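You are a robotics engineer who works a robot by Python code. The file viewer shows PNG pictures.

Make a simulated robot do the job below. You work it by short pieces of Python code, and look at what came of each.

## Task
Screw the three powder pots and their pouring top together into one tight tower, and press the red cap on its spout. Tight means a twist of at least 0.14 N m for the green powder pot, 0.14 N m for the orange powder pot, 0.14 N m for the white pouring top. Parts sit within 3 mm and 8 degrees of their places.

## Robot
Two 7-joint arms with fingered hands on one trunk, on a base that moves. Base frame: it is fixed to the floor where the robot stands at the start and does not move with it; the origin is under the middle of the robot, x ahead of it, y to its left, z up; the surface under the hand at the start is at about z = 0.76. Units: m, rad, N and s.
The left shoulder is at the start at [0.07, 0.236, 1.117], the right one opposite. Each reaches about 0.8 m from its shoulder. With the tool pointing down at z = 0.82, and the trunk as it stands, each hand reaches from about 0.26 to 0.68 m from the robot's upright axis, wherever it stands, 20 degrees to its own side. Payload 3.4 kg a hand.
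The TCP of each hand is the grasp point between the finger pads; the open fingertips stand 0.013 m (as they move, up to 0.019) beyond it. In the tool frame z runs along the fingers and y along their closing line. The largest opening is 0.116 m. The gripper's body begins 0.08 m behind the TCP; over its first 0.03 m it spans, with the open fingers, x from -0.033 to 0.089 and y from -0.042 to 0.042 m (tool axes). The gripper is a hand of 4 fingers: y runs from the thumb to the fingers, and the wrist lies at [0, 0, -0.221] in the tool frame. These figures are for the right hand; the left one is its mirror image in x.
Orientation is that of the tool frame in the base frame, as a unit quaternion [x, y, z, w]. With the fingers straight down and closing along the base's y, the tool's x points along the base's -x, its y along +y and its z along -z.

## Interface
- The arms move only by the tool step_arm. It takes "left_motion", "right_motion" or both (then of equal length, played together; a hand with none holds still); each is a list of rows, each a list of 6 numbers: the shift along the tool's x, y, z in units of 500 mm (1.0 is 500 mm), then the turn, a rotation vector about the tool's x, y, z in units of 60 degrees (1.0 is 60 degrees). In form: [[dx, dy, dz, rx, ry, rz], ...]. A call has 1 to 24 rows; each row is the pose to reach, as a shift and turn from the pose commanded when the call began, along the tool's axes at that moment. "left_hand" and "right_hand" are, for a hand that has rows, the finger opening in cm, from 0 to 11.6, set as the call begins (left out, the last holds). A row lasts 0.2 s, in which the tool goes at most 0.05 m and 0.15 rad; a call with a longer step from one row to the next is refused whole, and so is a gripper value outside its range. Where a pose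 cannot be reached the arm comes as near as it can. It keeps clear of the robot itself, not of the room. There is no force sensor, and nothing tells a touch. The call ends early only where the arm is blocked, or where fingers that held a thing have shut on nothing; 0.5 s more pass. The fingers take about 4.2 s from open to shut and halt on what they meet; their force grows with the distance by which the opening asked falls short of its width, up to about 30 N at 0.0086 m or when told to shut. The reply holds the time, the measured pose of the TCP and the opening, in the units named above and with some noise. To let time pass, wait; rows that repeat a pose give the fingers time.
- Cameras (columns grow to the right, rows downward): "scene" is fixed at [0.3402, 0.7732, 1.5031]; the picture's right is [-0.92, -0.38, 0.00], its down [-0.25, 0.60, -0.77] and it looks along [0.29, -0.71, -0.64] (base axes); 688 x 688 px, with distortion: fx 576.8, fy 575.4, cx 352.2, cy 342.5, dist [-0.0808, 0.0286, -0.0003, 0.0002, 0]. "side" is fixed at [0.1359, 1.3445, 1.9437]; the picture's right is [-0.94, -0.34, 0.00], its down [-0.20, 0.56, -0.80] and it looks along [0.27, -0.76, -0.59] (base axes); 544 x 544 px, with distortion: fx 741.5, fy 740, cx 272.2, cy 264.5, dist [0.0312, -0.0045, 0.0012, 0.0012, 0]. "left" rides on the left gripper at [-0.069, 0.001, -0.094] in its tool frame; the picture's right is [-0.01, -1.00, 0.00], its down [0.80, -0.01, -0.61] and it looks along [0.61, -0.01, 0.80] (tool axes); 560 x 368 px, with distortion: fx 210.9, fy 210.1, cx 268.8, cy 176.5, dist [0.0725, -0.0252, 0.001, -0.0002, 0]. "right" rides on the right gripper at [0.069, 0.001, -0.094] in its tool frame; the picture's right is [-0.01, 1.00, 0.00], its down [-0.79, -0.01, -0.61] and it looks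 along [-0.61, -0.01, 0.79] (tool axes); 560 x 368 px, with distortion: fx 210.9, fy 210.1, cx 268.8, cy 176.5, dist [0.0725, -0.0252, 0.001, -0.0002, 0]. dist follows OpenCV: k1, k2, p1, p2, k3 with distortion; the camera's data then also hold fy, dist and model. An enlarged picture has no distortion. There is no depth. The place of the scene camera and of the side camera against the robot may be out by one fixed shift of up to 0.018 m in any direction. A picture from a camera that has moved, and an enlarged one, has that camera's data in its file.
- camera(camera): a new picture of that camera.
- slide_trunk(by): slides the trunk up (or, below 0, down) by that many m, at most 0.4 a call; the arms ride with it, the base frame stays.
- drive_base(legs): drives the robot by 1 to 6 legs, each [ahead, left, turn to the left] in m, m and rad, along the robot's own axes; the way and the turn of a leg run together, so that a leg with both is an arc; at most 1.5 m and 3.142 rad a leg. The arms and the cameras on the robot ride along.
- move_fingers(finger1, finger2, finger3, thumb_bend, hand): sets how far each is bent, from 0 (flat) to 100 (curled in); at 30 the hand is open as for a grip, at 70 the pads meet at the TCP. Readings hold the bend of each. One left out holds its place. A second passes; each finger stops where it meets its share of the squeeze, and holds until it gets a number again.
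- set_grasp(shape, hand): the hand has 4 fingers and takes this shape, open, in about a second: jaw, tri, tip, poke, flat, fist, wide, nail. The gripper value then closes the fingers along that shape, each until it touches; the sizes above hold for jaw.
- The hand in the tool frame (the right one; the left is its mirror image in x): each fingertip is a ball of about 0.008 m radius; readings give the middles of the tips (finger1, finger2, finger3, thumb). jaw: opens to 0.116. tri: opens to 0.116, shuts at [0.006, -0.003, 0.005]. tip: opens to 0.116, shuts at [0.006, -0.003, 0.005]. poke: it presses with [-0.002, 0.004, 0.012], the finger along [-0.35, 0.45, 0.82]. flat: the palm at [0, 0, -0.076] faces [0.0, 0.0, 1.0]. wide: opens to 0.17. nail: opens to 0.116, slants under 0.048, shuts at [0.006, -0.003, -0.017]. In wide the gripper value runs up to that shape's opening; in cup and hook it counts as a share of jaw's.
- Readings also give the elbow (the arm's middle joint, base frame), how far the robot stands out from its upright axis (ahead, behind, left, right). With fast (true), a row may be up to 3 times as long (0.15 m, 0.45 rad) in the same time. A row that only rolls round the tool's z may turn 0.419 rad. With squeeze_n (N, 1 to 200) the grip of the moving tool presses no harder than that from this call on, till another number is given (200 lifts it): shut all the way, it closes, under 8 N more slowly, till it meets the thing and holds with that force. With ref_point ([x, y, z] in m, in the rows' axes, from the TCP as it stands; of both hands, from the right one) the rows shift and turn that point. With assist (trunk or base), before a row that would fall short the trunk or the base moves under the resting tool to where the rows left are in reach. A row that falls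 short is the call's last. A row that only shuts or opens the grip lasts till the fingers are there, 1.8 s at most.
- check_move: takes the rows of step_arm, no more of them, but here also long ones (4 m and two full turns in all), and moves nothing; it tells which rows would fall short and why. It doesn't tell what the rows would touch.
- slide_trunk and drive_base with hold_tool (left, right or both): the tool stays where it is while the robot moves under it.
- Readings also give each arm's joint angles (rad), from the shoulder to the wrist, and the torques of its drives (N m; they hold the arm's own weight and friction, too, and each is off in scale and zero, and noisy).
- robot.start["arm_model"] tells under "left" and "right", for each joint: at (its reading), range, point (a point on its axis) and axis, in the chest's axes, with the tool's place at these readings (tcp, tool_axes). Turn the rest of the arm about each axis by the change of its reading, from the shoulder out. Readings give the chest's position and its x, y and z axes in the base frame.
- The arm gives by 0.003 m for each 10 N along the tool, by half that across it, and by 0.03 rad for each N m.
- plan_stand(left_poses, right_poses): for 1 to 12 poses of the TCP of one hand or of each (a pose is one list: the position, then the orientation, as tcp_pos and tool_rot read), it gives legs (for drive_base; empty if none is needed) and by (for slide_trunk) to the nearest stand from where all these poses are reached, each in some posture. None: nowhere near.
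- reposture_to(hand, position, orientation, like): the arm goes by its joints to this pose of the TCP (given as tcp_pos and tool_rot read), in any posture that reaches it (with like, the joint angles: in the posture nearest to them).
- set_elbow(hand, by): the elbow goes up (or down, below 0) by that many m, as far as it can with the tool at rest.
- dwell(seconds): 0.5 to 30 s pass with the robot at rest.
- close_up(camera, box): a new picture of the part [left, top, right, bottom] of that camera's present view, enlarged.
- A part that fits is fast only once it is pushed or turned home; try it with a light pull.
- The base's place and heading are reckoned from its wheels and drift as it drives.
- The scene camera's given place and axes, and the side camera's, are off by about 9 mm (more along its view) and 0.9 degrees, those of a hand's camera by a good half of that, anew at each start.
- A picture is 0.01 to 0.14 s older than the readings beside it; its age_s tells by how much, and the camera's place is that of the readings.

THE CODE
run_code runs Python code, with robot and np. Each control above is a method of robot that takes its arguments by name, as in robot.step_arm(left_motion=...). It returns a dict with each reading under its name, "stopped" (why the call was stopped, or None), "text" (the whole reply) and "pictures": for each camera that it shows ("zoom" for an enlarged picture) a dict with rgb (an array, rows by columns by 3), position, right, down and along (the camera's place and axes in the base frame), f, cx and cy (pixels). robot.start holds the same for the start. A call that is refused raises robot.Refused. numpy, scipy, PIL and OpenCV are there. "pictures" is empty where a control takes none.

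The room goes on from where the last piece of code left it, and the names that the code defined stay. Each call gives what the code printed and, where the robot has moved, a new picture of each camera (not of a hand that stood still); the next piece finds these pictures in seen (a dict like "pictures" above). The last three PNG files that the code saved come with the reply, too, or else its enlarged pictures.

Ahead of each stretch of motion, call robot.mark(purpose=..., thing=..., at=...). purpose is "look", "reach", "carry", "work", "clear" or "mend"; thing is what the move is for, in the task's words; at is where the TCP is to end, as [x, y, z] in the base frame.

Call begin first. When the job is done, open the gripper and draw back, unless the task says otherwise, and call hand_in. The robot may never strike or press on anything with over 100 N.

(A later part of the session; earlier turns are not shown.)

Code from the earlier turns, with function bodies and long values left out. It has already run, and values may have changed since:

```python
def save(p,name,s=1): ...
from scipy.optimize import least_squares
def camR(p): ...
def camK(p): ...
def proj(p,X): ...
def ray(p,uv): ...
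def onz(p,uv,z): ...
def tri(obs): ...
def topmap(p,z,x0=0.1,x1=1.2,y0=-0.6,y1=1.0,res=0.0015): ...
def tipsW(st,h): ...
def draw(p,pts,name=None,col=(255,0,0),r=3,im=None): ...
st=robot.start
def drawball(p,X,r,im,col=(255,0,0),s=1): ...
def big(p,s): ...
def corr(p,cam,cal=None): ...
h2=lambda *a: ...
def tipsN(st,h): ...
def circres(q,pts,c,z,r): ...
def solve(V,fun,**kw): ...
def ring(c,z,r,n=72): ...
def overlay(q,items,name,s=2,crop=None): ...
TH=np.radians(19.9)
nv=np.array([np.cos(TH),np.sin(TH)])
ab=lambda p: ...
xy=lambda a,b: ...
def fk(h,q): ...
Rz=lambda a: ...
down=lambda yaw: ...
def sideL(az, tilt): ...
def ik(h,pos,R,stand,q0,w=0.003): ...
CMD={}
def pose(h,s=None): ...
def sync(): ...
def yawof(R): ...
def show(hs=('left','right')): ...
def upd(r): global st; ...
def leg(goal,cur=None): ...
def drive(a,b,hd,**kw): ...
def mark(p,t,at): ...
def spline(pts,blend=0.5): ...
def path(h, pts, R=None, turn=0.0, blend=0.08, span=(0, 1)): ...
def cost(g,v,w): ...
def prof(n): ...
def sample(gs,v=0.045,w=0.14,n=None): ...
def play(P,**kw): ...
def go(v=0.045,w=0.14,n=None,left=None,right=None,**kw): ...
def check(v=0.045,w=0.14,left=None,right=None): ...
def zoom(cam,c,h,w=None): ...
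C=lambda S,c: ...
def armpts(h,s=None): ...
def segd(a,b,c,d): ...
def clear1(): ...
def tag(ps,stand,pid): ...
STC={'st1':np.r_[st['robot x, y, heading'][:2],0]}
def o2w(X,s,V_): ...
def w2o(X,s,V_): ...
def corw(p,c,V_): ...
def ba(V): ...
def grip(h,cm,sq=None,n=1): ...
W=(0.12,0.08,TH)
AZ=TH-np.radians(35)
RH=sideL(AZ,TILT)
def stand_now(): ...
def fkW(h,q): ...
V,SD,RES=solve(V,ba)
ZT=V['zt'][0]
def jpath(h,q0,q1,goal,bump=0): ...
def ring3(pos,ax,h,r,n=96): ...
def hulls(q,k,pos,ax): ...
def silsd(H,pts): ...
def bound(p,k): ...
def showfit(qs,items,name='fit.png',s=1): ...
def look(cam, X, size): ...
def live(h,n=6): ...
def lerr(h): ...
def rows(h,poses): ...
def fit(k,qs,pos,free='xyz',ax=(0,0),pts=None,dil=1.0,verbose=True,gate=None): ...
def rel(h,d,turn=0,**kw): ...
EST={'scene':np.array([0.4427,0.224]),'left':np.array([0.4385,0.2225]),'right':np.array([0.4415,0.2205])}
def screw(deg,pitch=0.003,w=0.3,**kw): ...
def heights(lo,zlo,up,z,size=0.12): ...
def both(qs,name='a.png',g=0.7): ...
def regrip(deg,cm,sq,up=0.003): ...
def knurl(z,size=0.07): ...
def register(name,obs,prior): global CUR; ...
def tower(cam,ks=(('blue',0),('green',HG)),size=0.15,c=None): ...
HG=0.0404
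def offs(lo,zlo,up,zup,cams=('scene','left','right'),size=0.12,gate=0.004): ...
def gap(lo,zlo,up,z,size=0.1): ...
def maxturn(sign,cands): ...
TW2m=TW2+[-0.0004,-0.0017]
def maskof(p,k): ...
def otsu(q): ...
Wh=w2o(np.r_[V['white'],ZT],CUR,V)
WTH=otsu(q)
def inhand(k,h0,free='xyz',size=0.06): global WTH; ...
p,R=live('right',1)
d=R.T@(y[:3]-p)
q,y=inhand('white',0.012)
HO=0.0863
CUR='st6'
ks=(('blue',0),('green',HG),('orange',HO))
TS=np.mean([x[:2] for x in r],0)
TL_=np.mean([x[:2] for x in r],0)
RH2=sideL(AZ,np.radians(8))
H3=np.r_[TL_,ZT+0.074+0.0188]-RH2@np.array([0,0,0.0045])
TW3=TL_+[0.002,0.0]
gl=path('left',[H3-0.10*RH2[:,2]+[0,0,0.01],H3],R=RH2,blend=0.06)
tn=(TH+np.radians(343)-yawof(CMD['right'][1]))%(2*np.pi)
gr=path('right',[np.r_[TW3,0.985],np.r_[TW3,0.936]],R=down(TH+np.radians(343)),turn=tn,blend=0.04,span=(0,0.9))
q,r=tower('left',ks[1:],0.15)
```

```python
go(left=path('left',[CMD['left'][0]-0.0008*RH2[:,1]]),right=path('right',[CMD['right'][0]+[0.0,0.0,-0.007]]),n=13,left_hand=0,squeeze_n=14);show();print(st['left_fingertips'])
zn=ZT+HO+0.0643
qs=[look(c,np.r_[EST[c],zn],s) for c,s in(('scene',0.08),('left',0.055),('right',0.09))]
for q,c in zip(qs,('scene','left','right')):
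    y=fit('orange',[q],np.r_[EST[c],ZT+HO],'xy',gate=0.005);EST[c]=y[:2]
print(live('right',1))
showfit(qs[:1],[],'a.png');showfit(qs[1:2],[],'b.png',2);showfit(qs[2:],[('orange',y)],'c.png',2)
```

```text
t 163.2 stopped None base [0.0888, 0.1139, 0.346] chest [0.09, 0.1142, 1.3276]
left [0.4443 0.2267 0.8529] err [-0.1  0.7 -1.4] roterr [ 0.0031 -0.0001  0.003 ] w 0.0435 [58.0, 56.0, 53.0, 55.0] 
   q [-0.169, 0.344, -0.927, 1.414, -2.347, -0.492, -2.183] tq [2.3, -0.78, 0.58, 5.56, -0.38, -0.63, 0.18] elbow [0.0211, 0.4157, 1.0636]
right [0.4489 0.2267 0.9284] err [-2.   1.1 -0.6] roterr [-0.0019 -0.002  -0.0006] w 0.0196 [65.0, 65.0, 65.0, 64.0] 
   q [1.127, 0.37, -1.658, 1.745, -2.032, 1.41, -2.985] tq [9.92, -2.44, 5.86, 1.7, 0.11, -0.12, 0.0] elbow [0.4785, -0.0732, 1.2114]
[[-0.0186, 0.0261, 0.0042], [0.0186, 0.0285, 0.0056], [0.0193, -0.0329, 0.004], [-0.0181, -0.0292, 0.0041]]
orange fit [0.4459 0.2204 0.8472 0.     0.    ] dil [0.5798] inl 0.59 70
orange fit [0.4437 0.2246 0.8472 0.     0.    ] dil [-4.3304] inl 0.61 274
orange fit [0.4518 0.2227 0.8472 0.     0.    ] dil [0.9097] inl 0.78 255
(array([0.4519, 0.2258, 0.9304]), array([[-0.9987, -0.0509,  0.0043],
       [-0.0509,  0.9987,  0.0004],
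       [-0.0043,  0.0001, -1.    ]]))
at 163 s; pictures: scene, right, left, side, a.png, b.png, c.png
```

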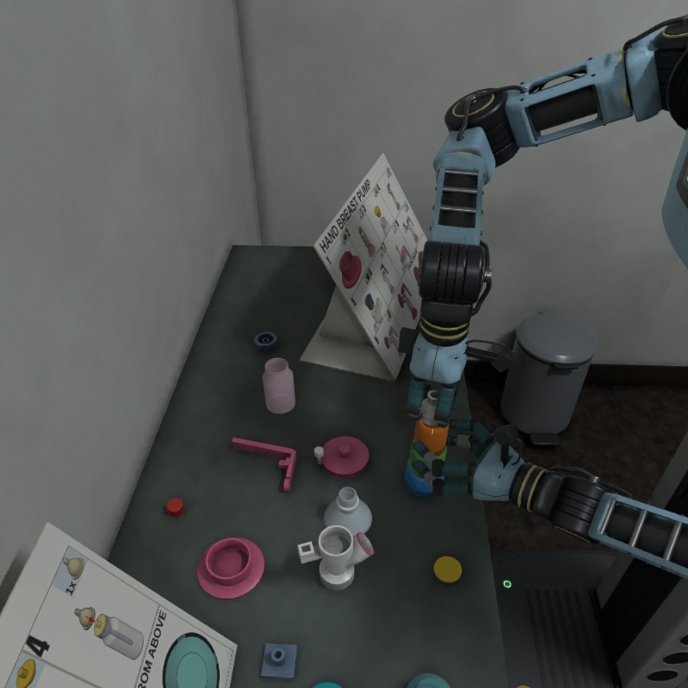

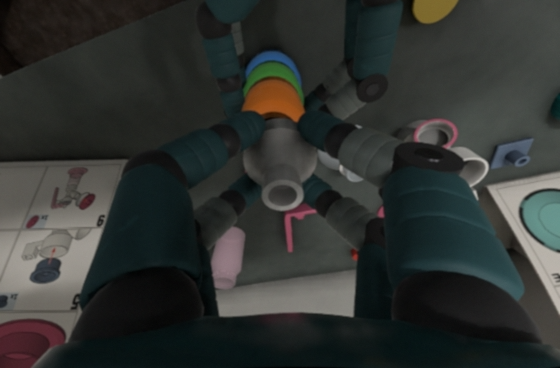

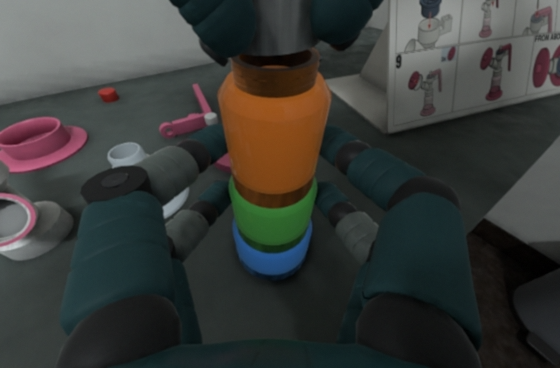

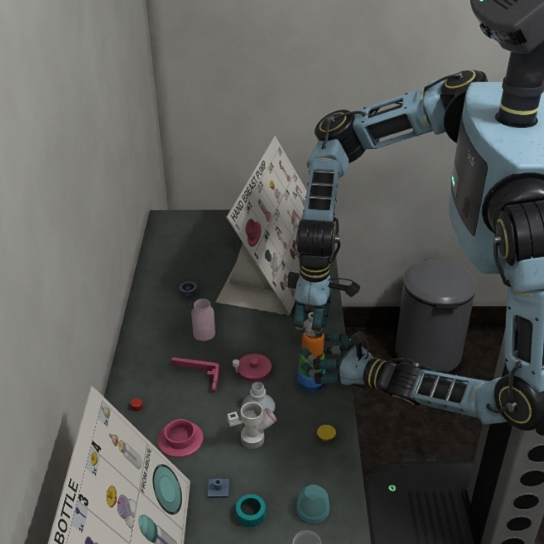

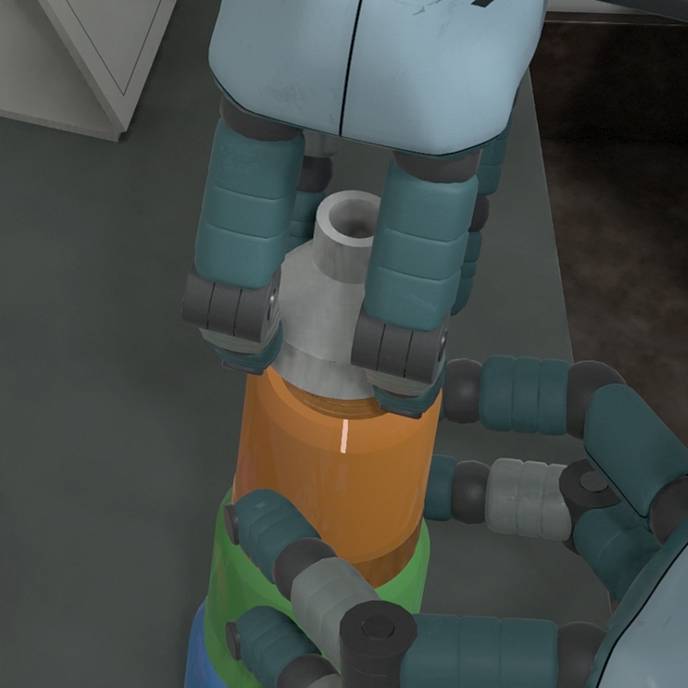

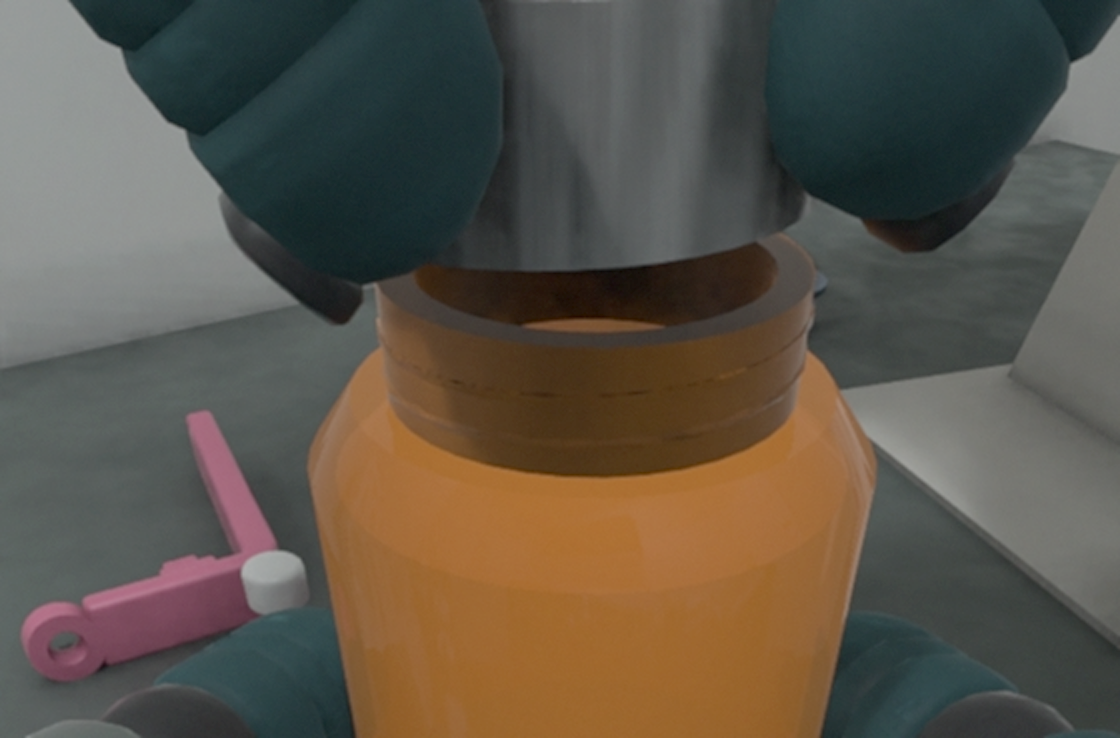

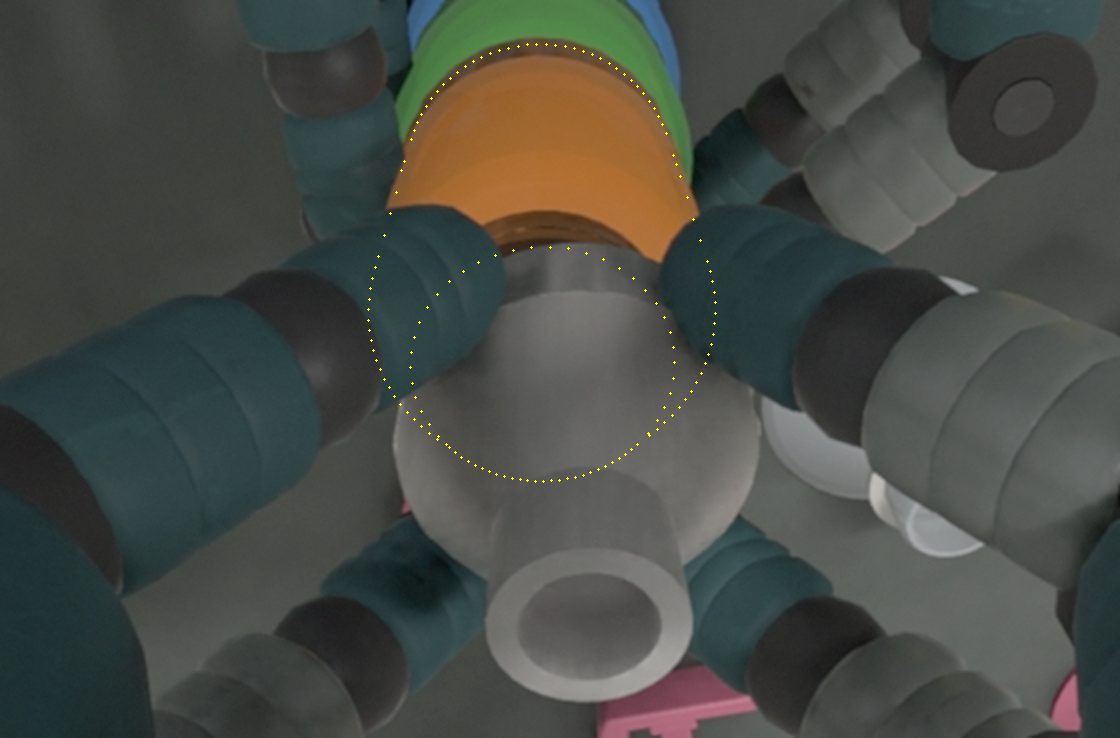

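```python
def cfit(q,circs,p0,free='xyz',s=1):
    n=len(free)
    def f(x):
        p=np.array(p0,float);p[:n]+=x*1e-3
        return np.concatenate([circres(q,(np.array(pts,float)+0.5)/s-0.5,p[:2],p[2]+h,r) for h,r,pts in circs])
    r=least_squares(f,np.zeros(n));p=np.array(p0,float);p[:n]+=r.x*1e-3;print('   ',p,'rms',round(np.sqrt((r.fun**2).mean()),2));return p
def lat(q,d,c):
    v=c[:2]-q['position'][:2];v/=np.linalg.norm(v);print('d',np.round(d*1e3,1),'lat',np.round([-v[1],v[0]],2),round(d[:2]@[-v[1],v[0]]*1e3,1))
w=cfit(qs[0],[(.0383,.009,[(315,215),(352,191),(345,248),(325,238),(372,246)]),(0,.0195,[(272,368),(300,390),(335,399),(372,398)])],np.r_[EST['scene'],0.917],'xy')
lat(qs[0],w-np.r_[EST['scene'],ZT+HO],w)
w=cfit(qs[1],[(0,.0195,[(430,265),(520,272),(620,268),(700,257),(770,238),(806,212)]),(.0115,.0195,[(560,1)])],np.r_[EST['left']+[.002,.002],0.917],s=2)
o=cfit(qs[1],[(.0643,.016,[(376,288),(450,329),(600,348),(740,326),(814,272)]),(.0563,.016,[(390,400),(600,476),(797,400)])],np.r_[EST['left'],ZT+HO],s=2);lat(qs[1],w-o,w)
w=cfit(qs[2],[(.0383,.009,[(486,622),(590,548),(693,622),(588,702)]),(.0115,.0195,[(394,440),(761,425),(575,291)]),(0,.0195,[(570,243)])],np.r_[EST['right'],0.917],s=2)
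o=cfit(qs[2],[(.0563,.016,[(540,210),(480,224),(620,236)]),(0,.0228,[(540,39),(450,78),(630,75)])],np.r_[EST['right'],ZT+HO],'xy',s=2);lat(qs[2],w-o,w)
```

```text
[0.447  0.2258 0.917 ] rms 0.78
d [ 1.1  5.5 69.8] lat [0.98 0.19] 2.1
    [0.4457 0.2287 0.9164] rms 0.99
    [0.4466 0.2237 0.8461] rms 1.21
d [-1.   5.  70.3] lat [0.23 0.97] 4.6
    [0.4517 0.2264 0.9189] rms 0.44
    [0.4509 0.2227 0.8472] rms 1.33
d [ 0.8  3.6 71.7] lat [-0.13  0.99] 3.5
at 163 s; pictures: none, as the robot has not moved
```

```python
rel('right',[-0.0011,-0.0042,-0.004],n=3);show(['right'])
qs=[look(c,np.r_[EST[c],zn],s) for c,s in(('scene',0.08),('left',0.055),('right',0.09))]
for q,c in zip(qs,('scene','left','right')):
    y=fit('orange',[q],np.r_[EST[c],ZT+HO],'xy',gate=0.005);EST[c]=y[:2]
print(live('right',1)[0])
q=dict(qs[0]);q['rgb']=q['rgb'][170:520,170:520];q['cx']-=170;q['cy']-=170;qs[0]=q
showfit(qs[:1],[('orange',np.r_[EST['scene'],ZT+HO]),('white',np.r_[EST['scene'],zn+0.0025])],'a.png',2);showfit(qs[1:2],[],'b.png',2)
```

```text
t 164.4 stopped None base [0.0888, 0.1139, 0.346] chest [0.09, 0.1142, 1.3276]
right [0.4508 0.2227 0.9246] err [ 1.   1.3 -0.4] roterr [-0.0019 -0.002  -0.0006] w 0.0196 [65.0, 65.0, 65.0, 64.0] 
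   q [1.122, 0.382, -1.665, 1.752, -2.04, 1.401, -2.986] tq [10.11, -1.94, 6.17, 1.93, 0.15, -0.1, 0.02] elbow [0.4836, -0.0706, 1.213]
orange fit [0.4459 0.2205 0.8472 0.     0.    ] dil [0.4777] inl 0.65 68
orange fit [0.4435 0.2246 0.8472 0.     0.    ] dil [-4.2771] inl 0.74 471
orange fit [0.4509 0.222  0.8472 0.     0.    ] dil [-0.0588] inl 0.84 237
[0.4512 0.2209 0.9252]
at 164 s; pictures: scene, right, side, a.png, b.png
```

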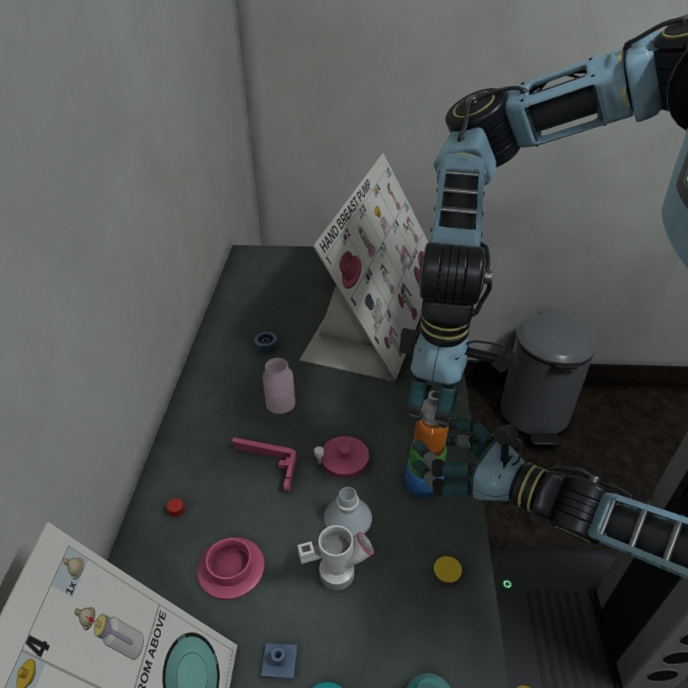

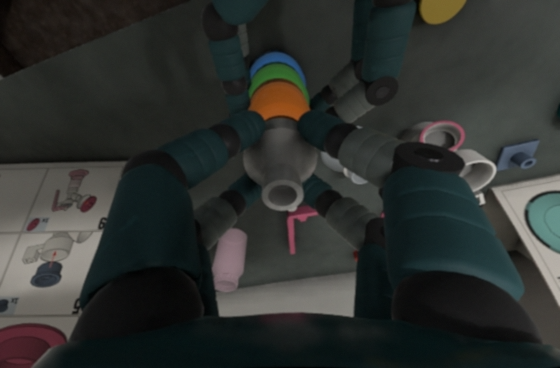

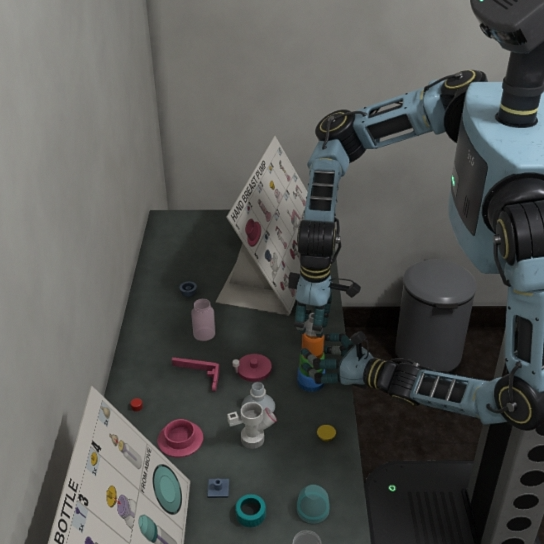

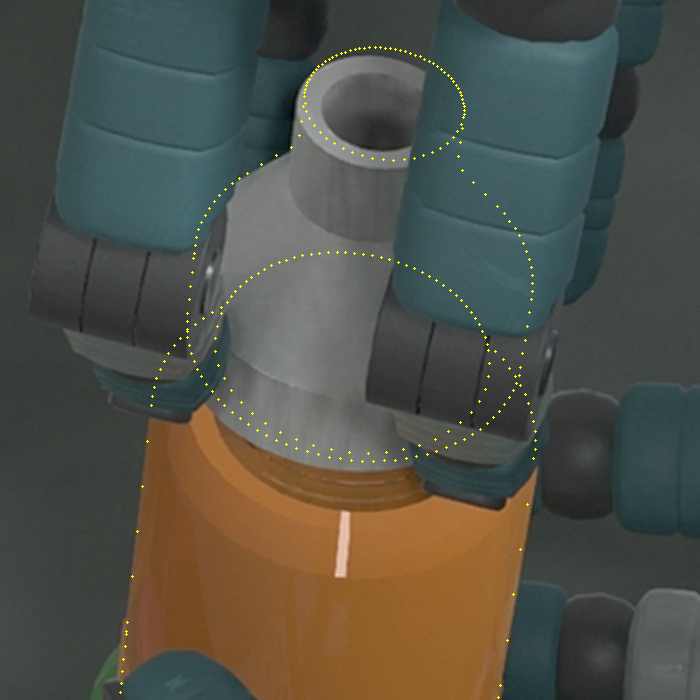

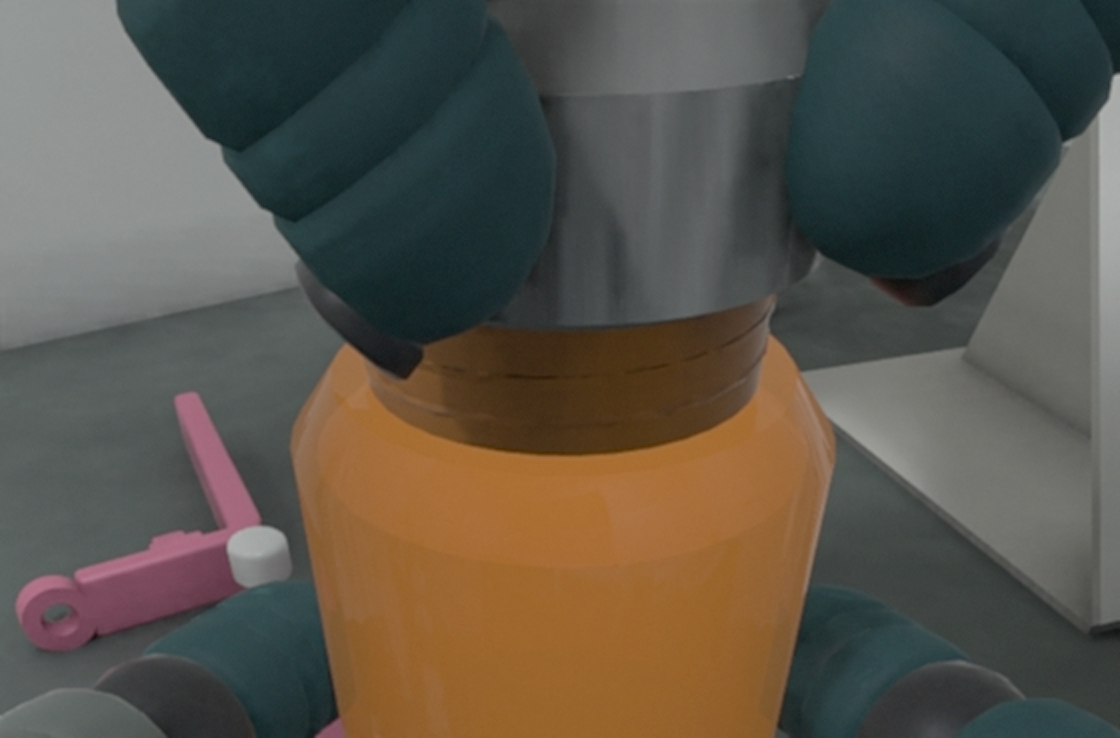

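```python
rel('right',[-0.0004,0.0002,-0.0062],n=4);show(['right']);print(live('right',1)[0])
LK=np.r_[EST['left'],zn]
def views(): 
    a=look('scene',np.r_[EST['scene'],zn],0.08);a=dict(a);a['rgb']=a['rgb'][170:520,170:520]
    both([a,look('left',LK,0.055)])
views()
```

```text
t 165.8 stopped None base [0.0888, 0.1139, 0.346] chest [0.0896, 0.1142, 1.3276]
right [0.4494 0.2231 0.9212] err [0.  1.5 2.4] roterr [-0.0019 -0.002  -0.0006] w 0.0187 [65.0, 65.0, 65.0, 64.0] 
   q [1.115, 0.377, -1.67, 1.742, -2.047, 1.393, -2.985] tq [8.79, -1.23, 4.28, 1.55, 0.07, 0.14, 0.0] elbow [0.4799, -0.0743, 1.2082]
[0.4495 0.2224 0.9204]
at 166 s; pictures: scene, right, side, a.png
```

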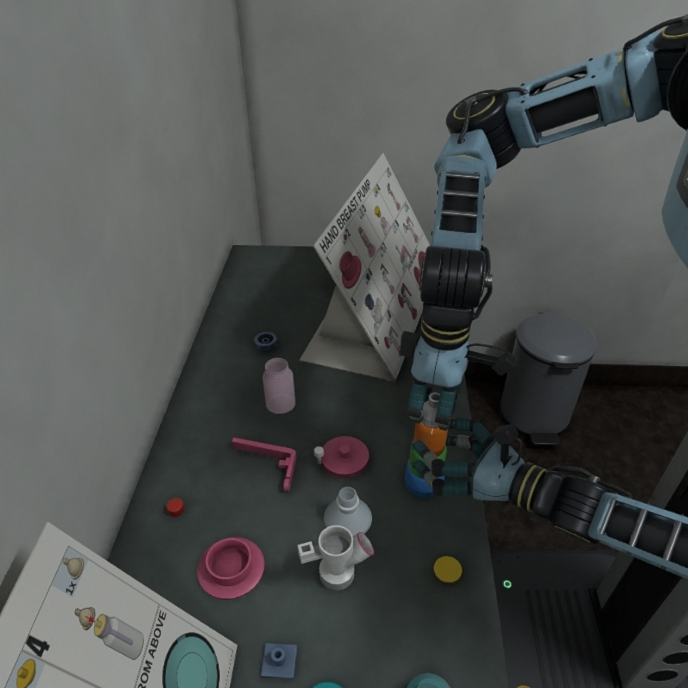

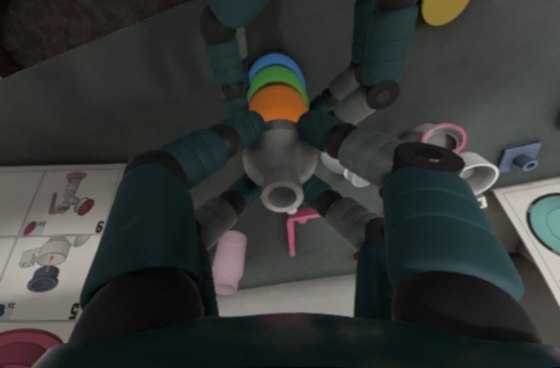

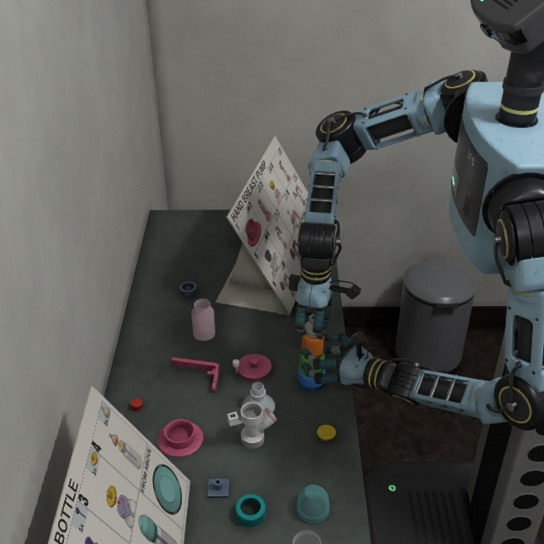

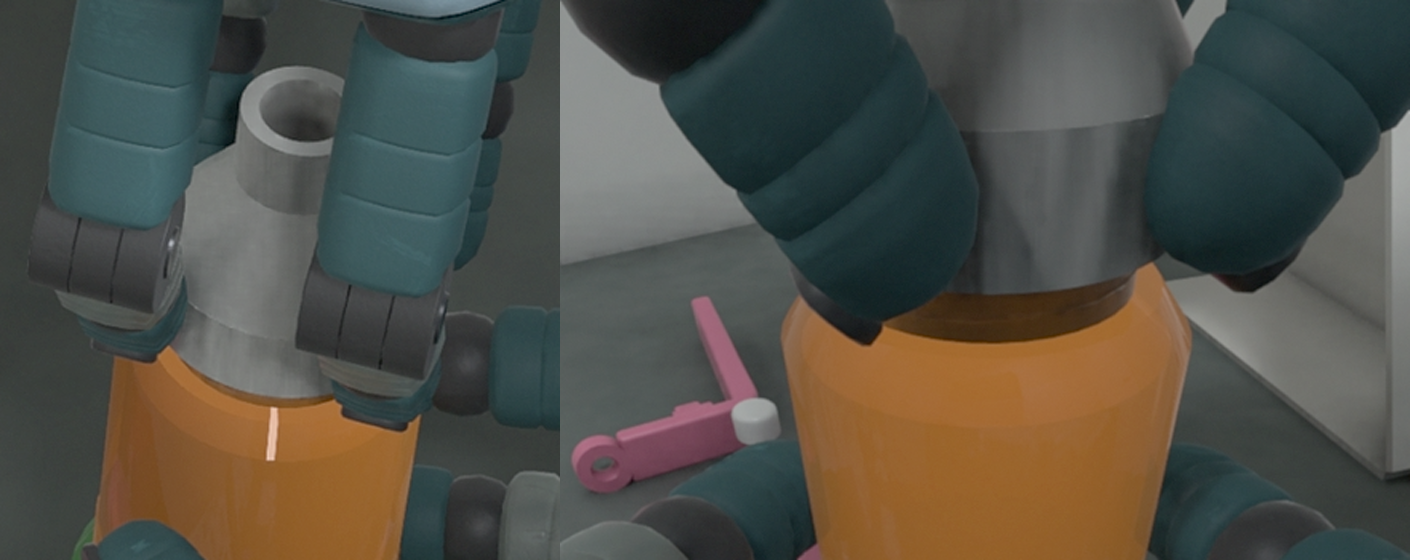

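```python
mark('work','white pouring top',CMD['right'][0]-[0,0,0.005])
print(maxturn(-1,[372,368,360]))
screw(368,pitch=0.0026,w=0.33);tot=368
views()
```

```text
372
t 170.8 j7 3.012 tq7 -0.06 z 0.9171 err [1.6 1.4 1. ] yawerr -0.001 w 0.0187 Ltq [-0.17, -0.85, 0.22] 
  tips [[0.0184, 0.0164, 0.0042], [-0.0187, 0.0159, 0.0035], [-0.0191, -0.0152, 0.0032], [0.0192, -0.0146, 0.0033]]
at 171 s; pictures: scene, right, side, a.png
```

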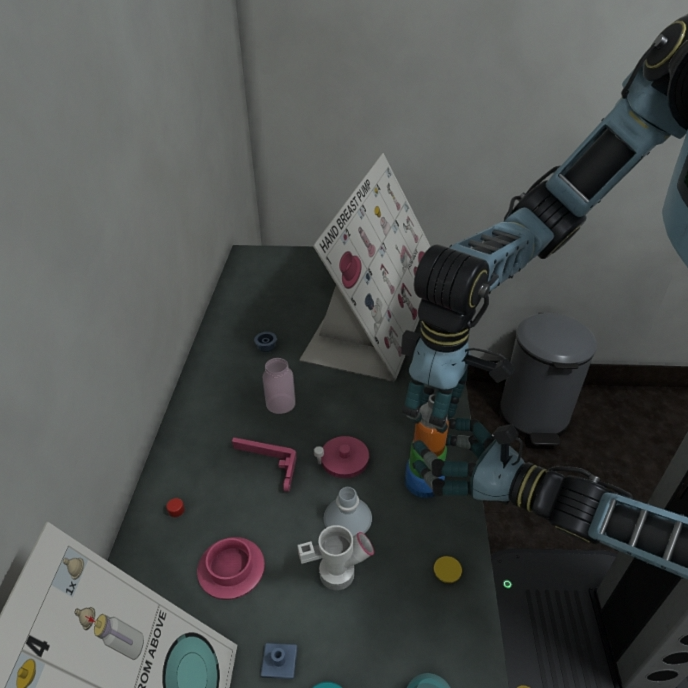

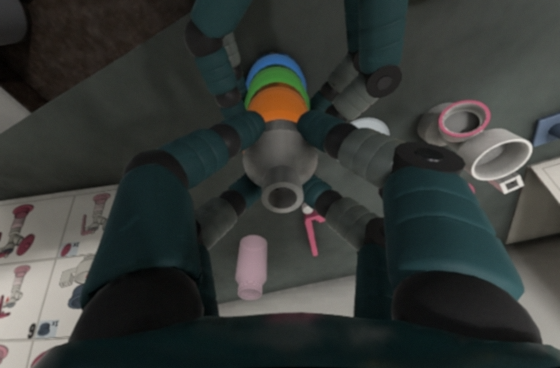

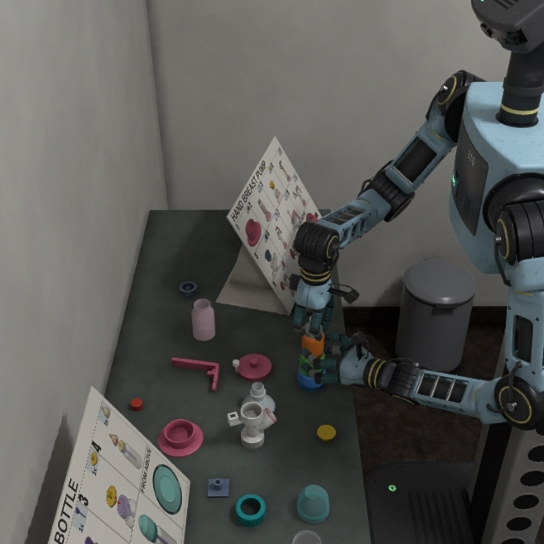

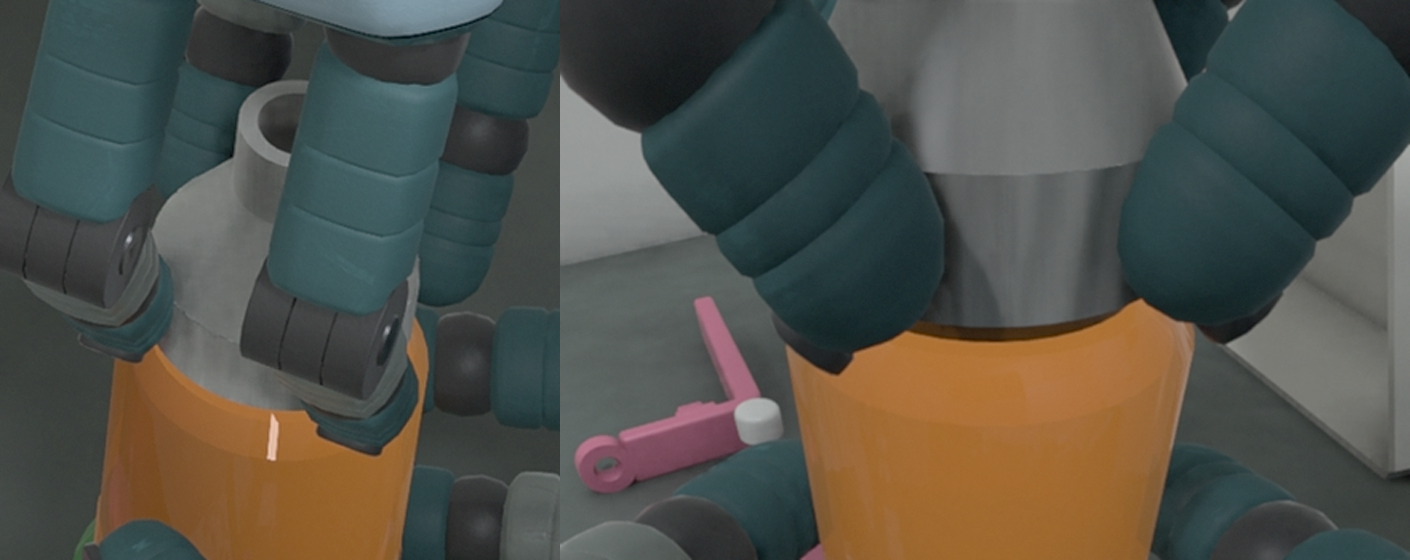

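```python
regrip(368,3.9,13,0.0005)
assert not st['stopped'] and 0.015<st['right_gripper_width']<0.026
screw(325,w=0.33);tot+=325
for d in (15,9,6,5,4,4):
    if st['stopped'] or st['right_joint torques'][6]>0.27: break
    screw(d);tot+=d
print(tot);views()
```

```text
back: j7 -2.909 tq7 -0.02 None
closed w 0.0171 tq7 0.05 [0.4493 0.2233 0.9159]
t 182.4 j7 2.426 tq7 0.02 z 0.9127 err [-0.8  0.2 -1.2] yawerr -0.0034 w 0.016 Ltq [-0.27, -0.54, 0.21] 
  tips [[0.0193, 0.0173, 0.0045], [-0.0193, 0.0157, 0.0045], [-0.0191, -0.0145, 0.0041], [0.019, -0.0147, 0.0052]]
t 184.2 j7 2.646 tq7 0.1 z 0.9129 err [-0.8 -0.3 -0.9] yawerr 0.0073 w 0.0171 Ltq [0.14, -0.37, 0.17] 
  tips [[0.0193, 0.0173, 0.0045], [-0.0193, 0.0157, 0.0045], [-0.0189, -0.0141, 0.0036], [0.0191, -0.0142, 0.0044]]
t 185.0 j7 2.779 tq7 0.21 z 0.9128 err [-0.7  0.2 -0.9] yawerr 0.0081 w 0.0169 Ltq [0.01, -0.47, 0.23] 
  tips [[0.0193, 0.0173, 0.0045], [-0.0193, 0.0157, 0.0045], [-0.0189, -0.0141, 0.0036], [0.0191, -0.0142, 0.0044]]
t 185.7 j7 2.868 tq7 0.25 z 0.9137 err [-0.8  0.1  0. ] yawerr 0.0083 w 0.0169 Ltq [0.18, -0.36, 0.21] 
  tips [[0.0193, 0.0173, 0.0045], [-0.0193, 0.0157, 0.0045], [-0.0189, -0.0141, 0.0036], [0.0191, -0.0142, 0.0044]]
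t 186.4 j7 2.948 tq7 0.21 z 0.9135 err [-1.   0.4 -0.1] yawerr 0.0034 w 0.0171 Ltq [0.1, -0.45, 0.27] 
  tips [[0.0193, 0.0173, 0.0045], [-0.0193, 0.0157, 0.0045], [-0.0189, -0.0141, 0.0036], [0.0183, -0.0154, 0.0035]]
t 187.0 j7 3.004 tq7 0.32 z 0.9134 err [-0.9  0.  -0.2] yawerr 0.0052 w 0.0171 Ltq [0.12, -0.43, 0.26] 
  tips [[0.0193, 0.0173, 0.0045], [-0.0193, 0.0157, 0.0045], [-0.0189, -0.0141, 0.0036], [0.0183, -0.0154, 0.0035]]
732
at 187 s; pictures: scene, right, side, a.png
```

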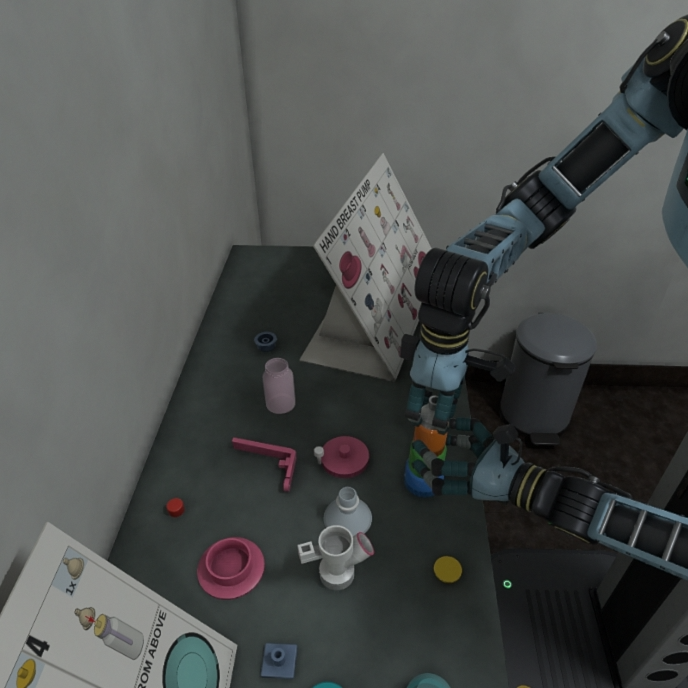

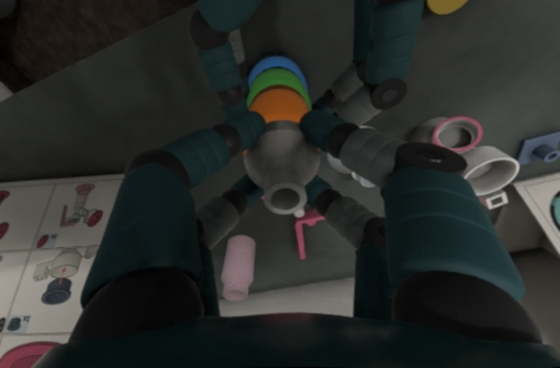

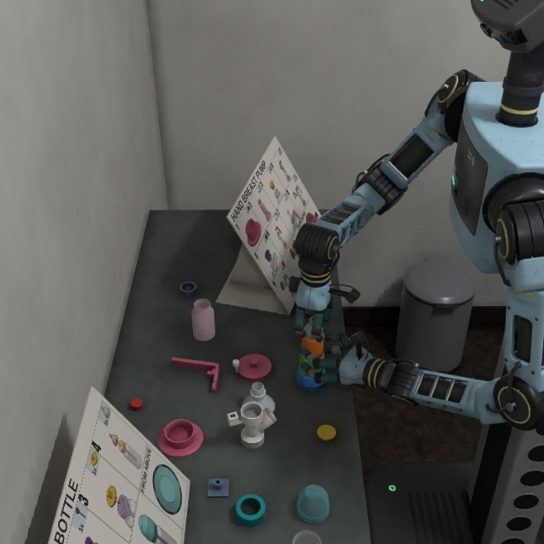

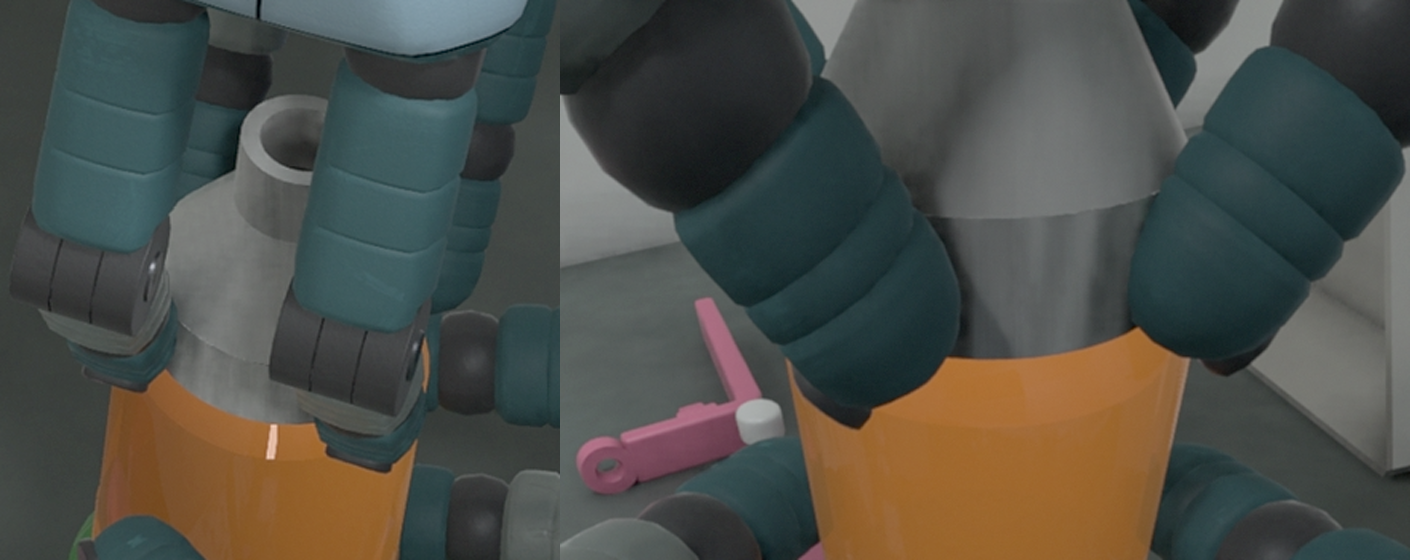

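```python
print(maxturn(-1,[5,4,3]))
screw(4)
```

```text
5
t 187.5 j7 3.004 tq7 0.44 z 0.9138 err [-0.1  1.   0.2] yawerr 0.013 w 0.0171 Ltq [-0.05, -0.56, 0.27] 
  tips [[0.019, 0.016, 0.0041], [-0.0193, 0.0157, 0.0045], [-0.0189, -0.0141, 0.0036], [0.0174, -0.0147, 0.0041]]
at 188 s; pictures: scene, right, side
```

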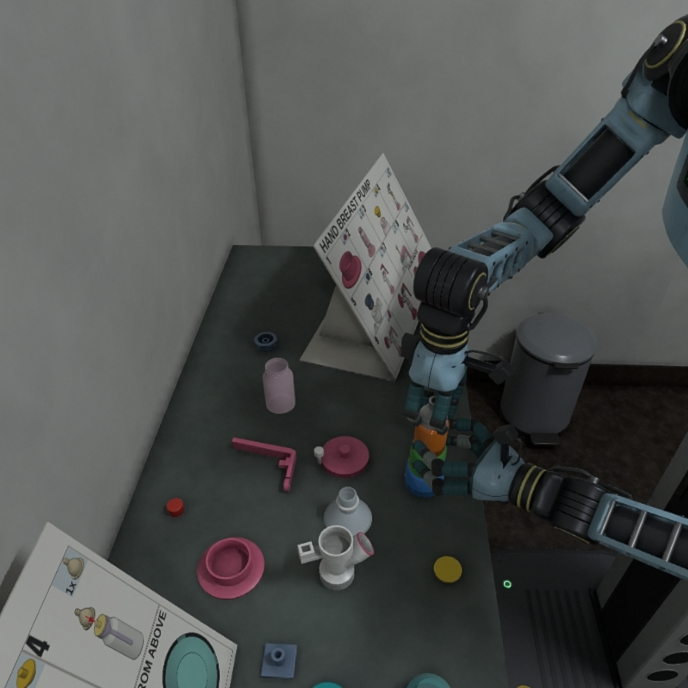

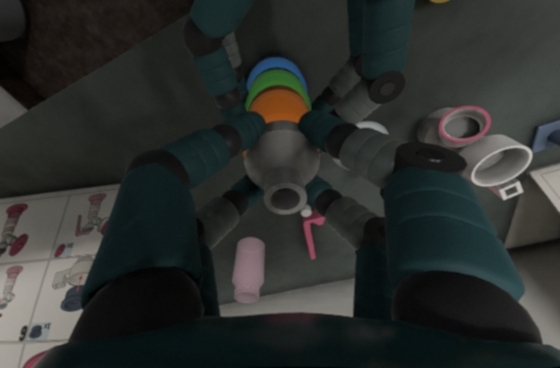

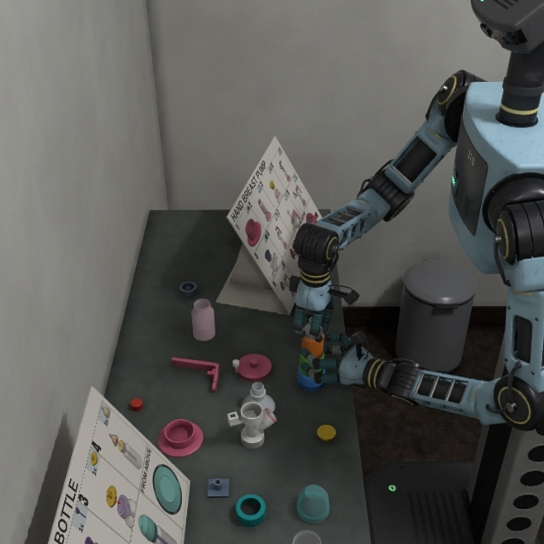

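```python
H3c=CMD['left'][0].copy();TW3=CMD['right'][0][:2].copy();print(H3c,TW3)
preL=H3c-0.125*np.r_[RH[:2,2],0]+[0,0,0.045]
mark('clear','white pouring top',np.r_[xy(0.49,-0.13),1.0])
grip('right',4.6);show(['right'])
assert st['right_gripper_width']>0.04
P=sample({'right':path('right',[np.r_[TW3,0.995],np.r_[xy(0.49,-0.13),1.0]],turn=np.radians(15),span=(0.05,1),blend=0.03)},n=14)
P['left']=[CMD['left']]*7+sample({'left':path('left',[H3c-0.06*RH2[:,2],preL])},n=7)['left']
play(P,left_hand=11.6);show()
assert not st['stopped']
mark('reach','red cap',np.r_[V['cap']-0.019*nv,0.774])
drive(0.225,0.20,TH+np.radians(38));show()
```

```text
[0.4444 0.226  0.8543] [0.4494 0.2216]
t 189.3 stopped None base [0.0888, 0.1139, 0.346] chest [0.0902, 0.1162, 1.3291]
right [0.4491 0.2222 0.9141] err [-0.3  0.6  0.5] roterr [-0.    -0.    -0.003] w 0.0464 [54.0, 54.0, 54.0, 54.0] 
   q [0.447, 0.201, -0.958, 1.723, -2.655, 1.806, 3.016] tq [7.51, -4.74, 2.64, 4.41, 0.07, -0.14, -0.01] elbow [0.3724, -0.0697, 1.0894]
t 192.6 stopped None base [0.0888, 0.1139, 0.346] chest [0.0898, 0.1146, 1.3283]
left [0.3258 0.2573 0.9   ] err [ 0.3 -0.7  0.7] roterr [0.0031 0.0013 0.0004] w 0.1157 [30.0, 30.0, 30.0, 30.0] 
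   q [-0.517, 0.667, -0.862, 1.813, -2.32, -0.595, -2.265] tq [-0.71, 1.8, 0.33, 5.51, -0.49, -0.74, 0.2] elbow [-0.0696, 0.4725, 1.12]
right [0.5044 0.0442 1.0013] err [-0.6 -0.3  1.3] roterr [ 0.0003 -0.004  -0.0025] w 0.0464 [54.0, 54.0, 54.0, 54.0] 
   q [0.361, 0.806, -0.611, 2.194, -2.232, 1.871, 2.635] tq [7.06, 2.96, 4.14, 3.18, 0.19, 0.06, -0.03] elbow [0.3847, -0.2245, 1.1502]
leg [0.13972440862465832, 0.08461103436668381, 0.6645456369047168]
t 195.2 stopped None base [0.1401, 0.2663, 1.011] chest [0.1418, 0.2651, 1.3279]
left [0.24   0.5219 0.8984] err [0. 0. 0.] roterr [0. 0. 0.] w 0.1157 [30.0, 30.0, 30.0, 30.0] 
   q [-0.515, 0.667, -0.864, 1.81, -2.321, -0.599, -2.264] tq [-0.9, 1.52, 0.64, 5.53, -0.45, -0.76, 0.17] elbow [-0.199, 0.449, 1.1188]
right [0.5126 0.4635 0.9992] err [0. 0. 0.] roterr [0. 0. 0.] w 0.0464 [54.0, 54.0, 54.0, 54.0] 
   q [0.363, 0.805, -0.613, 2.192, -2.234, 1.873, 2.635] tq [6.8, 2.45, 4.28, 3.31, 0.1, -0.05, 0.02] elbow [0.5807, 0.1789, 1.1483]
at 195 s; pictures: scene, right, left, side
```

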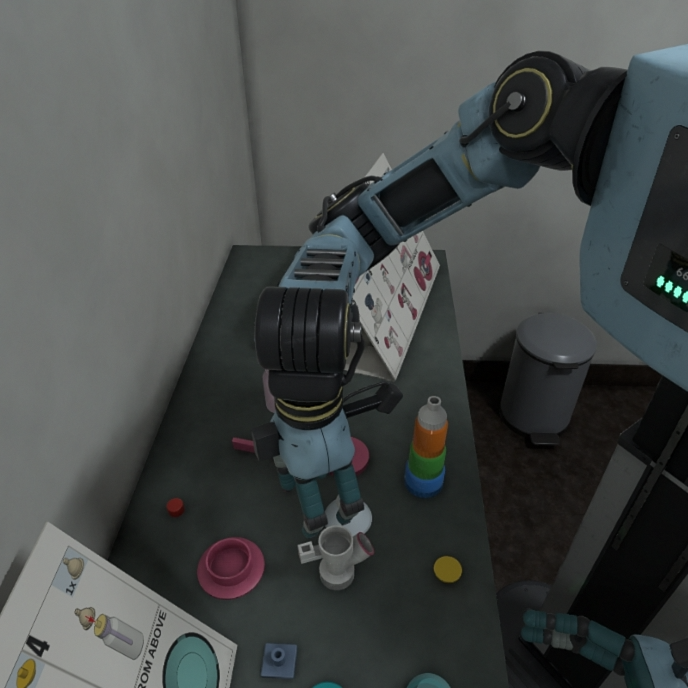

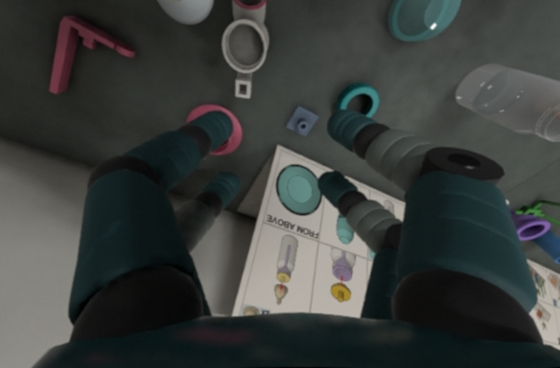

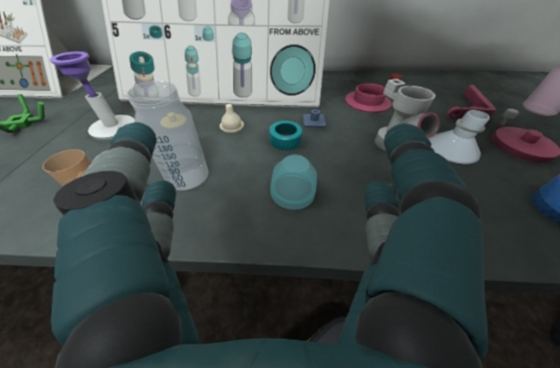

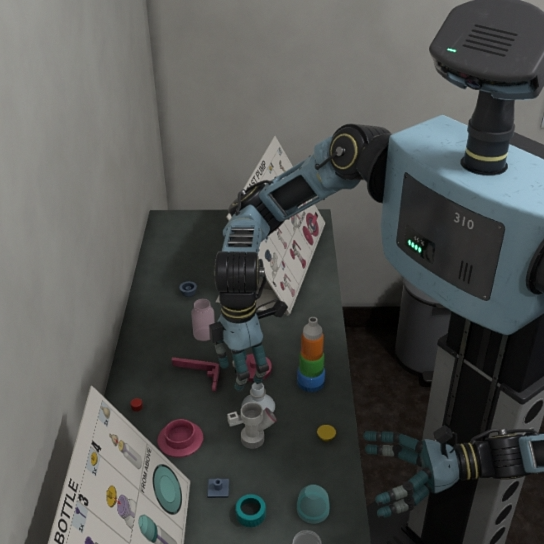

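```python
S=seen
register('st7',[('right',S['right'],(301,127),'sq',1),('right',S['right'],(245,46),'pump',1.5),('right',S['right'],(278,145),'s2low',2),('left',S['left'],(315,111),'sq',1),('left',S['left'],(415,92),'pump',1.5)],V['st3'])
Cc=w2o(np.r_[V['cap'],ZT],CUR,V);print(Cc,ab(Cc))
RC=down(TH+np.radians(32));PIN=np.array([-0.019,0,0])
c=(Cc-RC@PIN)[:2]
check(right=path('right',[np.r_[c,0.86],np.r_[c,0.772]],R=RC))
go(right=path('right',[np.r_[c,0.86],np.r_[c,0.802]],R=RC,blend=0.05),v=0.035,right_hand=4.0);show(['right'])
q=look('right',Cc+[0,0,.007],0.06);yc=fit('cap',[q],Cc,'xy');fit('cap',[q],yc[:3],'xyz');p,R=live('right',1);print(p,R.T@(yc[:3]-p),st['right_fingertips'])
showfit([q],[('cap',yc)])
```

```text
st7 [-0.0071 -0.0052  0.0084] [0.0019 0.003  0.0075] [array([-0.6, -0.9,  0.7]), array([ 1.6, -1.2]), array([-0. ,  1.3]), array([-0.7, -1. ]), array([ 1. , -0.9]), array([ 0.5, -0.9])]
[0.7764 0.4169 0.7609] [0.8719 0.1277]
10 rows: every row is in reach
right fingertips at the last pose, as now bent (base frame): [[0.729, 0.406, 0.768], [0.752, 0.436, 0.768], [0.801, 0.398, 0.769], [0.778, 0.369, 0.768]]
t 198.2 stopped None base [0.1401, 0.2663, 1.011] chest [0.1424, 0.2646, 1.3286]
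right [0.7654 0.4011 0.8026] err [ 0.8 -0.8  0.6] roterr [ 0.0018  0.0009 -0.0009] w 0.0394 [56.0, 56.0, 57.0, 56.0] 
   q [0.412, 0.785, -0.59, 1.019, -2.185, 1.199, 1.632] tq [7.82, 6.9, 4.03, 2.91, 0.15, -0.02, -0.01] elbow [0.5866, 0.1858, 1.1481]
cap fit [0.7773 0.4186 0.7609 0.     0.    ] dil [-0.0121] inl 0.96 473
cap fit [0.7768 0.4177 0.7625 0.     0.    ] dil [-1.0224] inl 0.97 473
[0.7658 0.4013 0.8035] [-0.0207  0.0015  0.0427] [[0.019, 0.0278, 0.0049], [-0.0185, 0.0283, 0.005], [-0.0193, -0.0262, 0.0046], [0.0182, -0.0274, 0.0055]]
at 198 s; pictures: scene, right, side, fit.png
```

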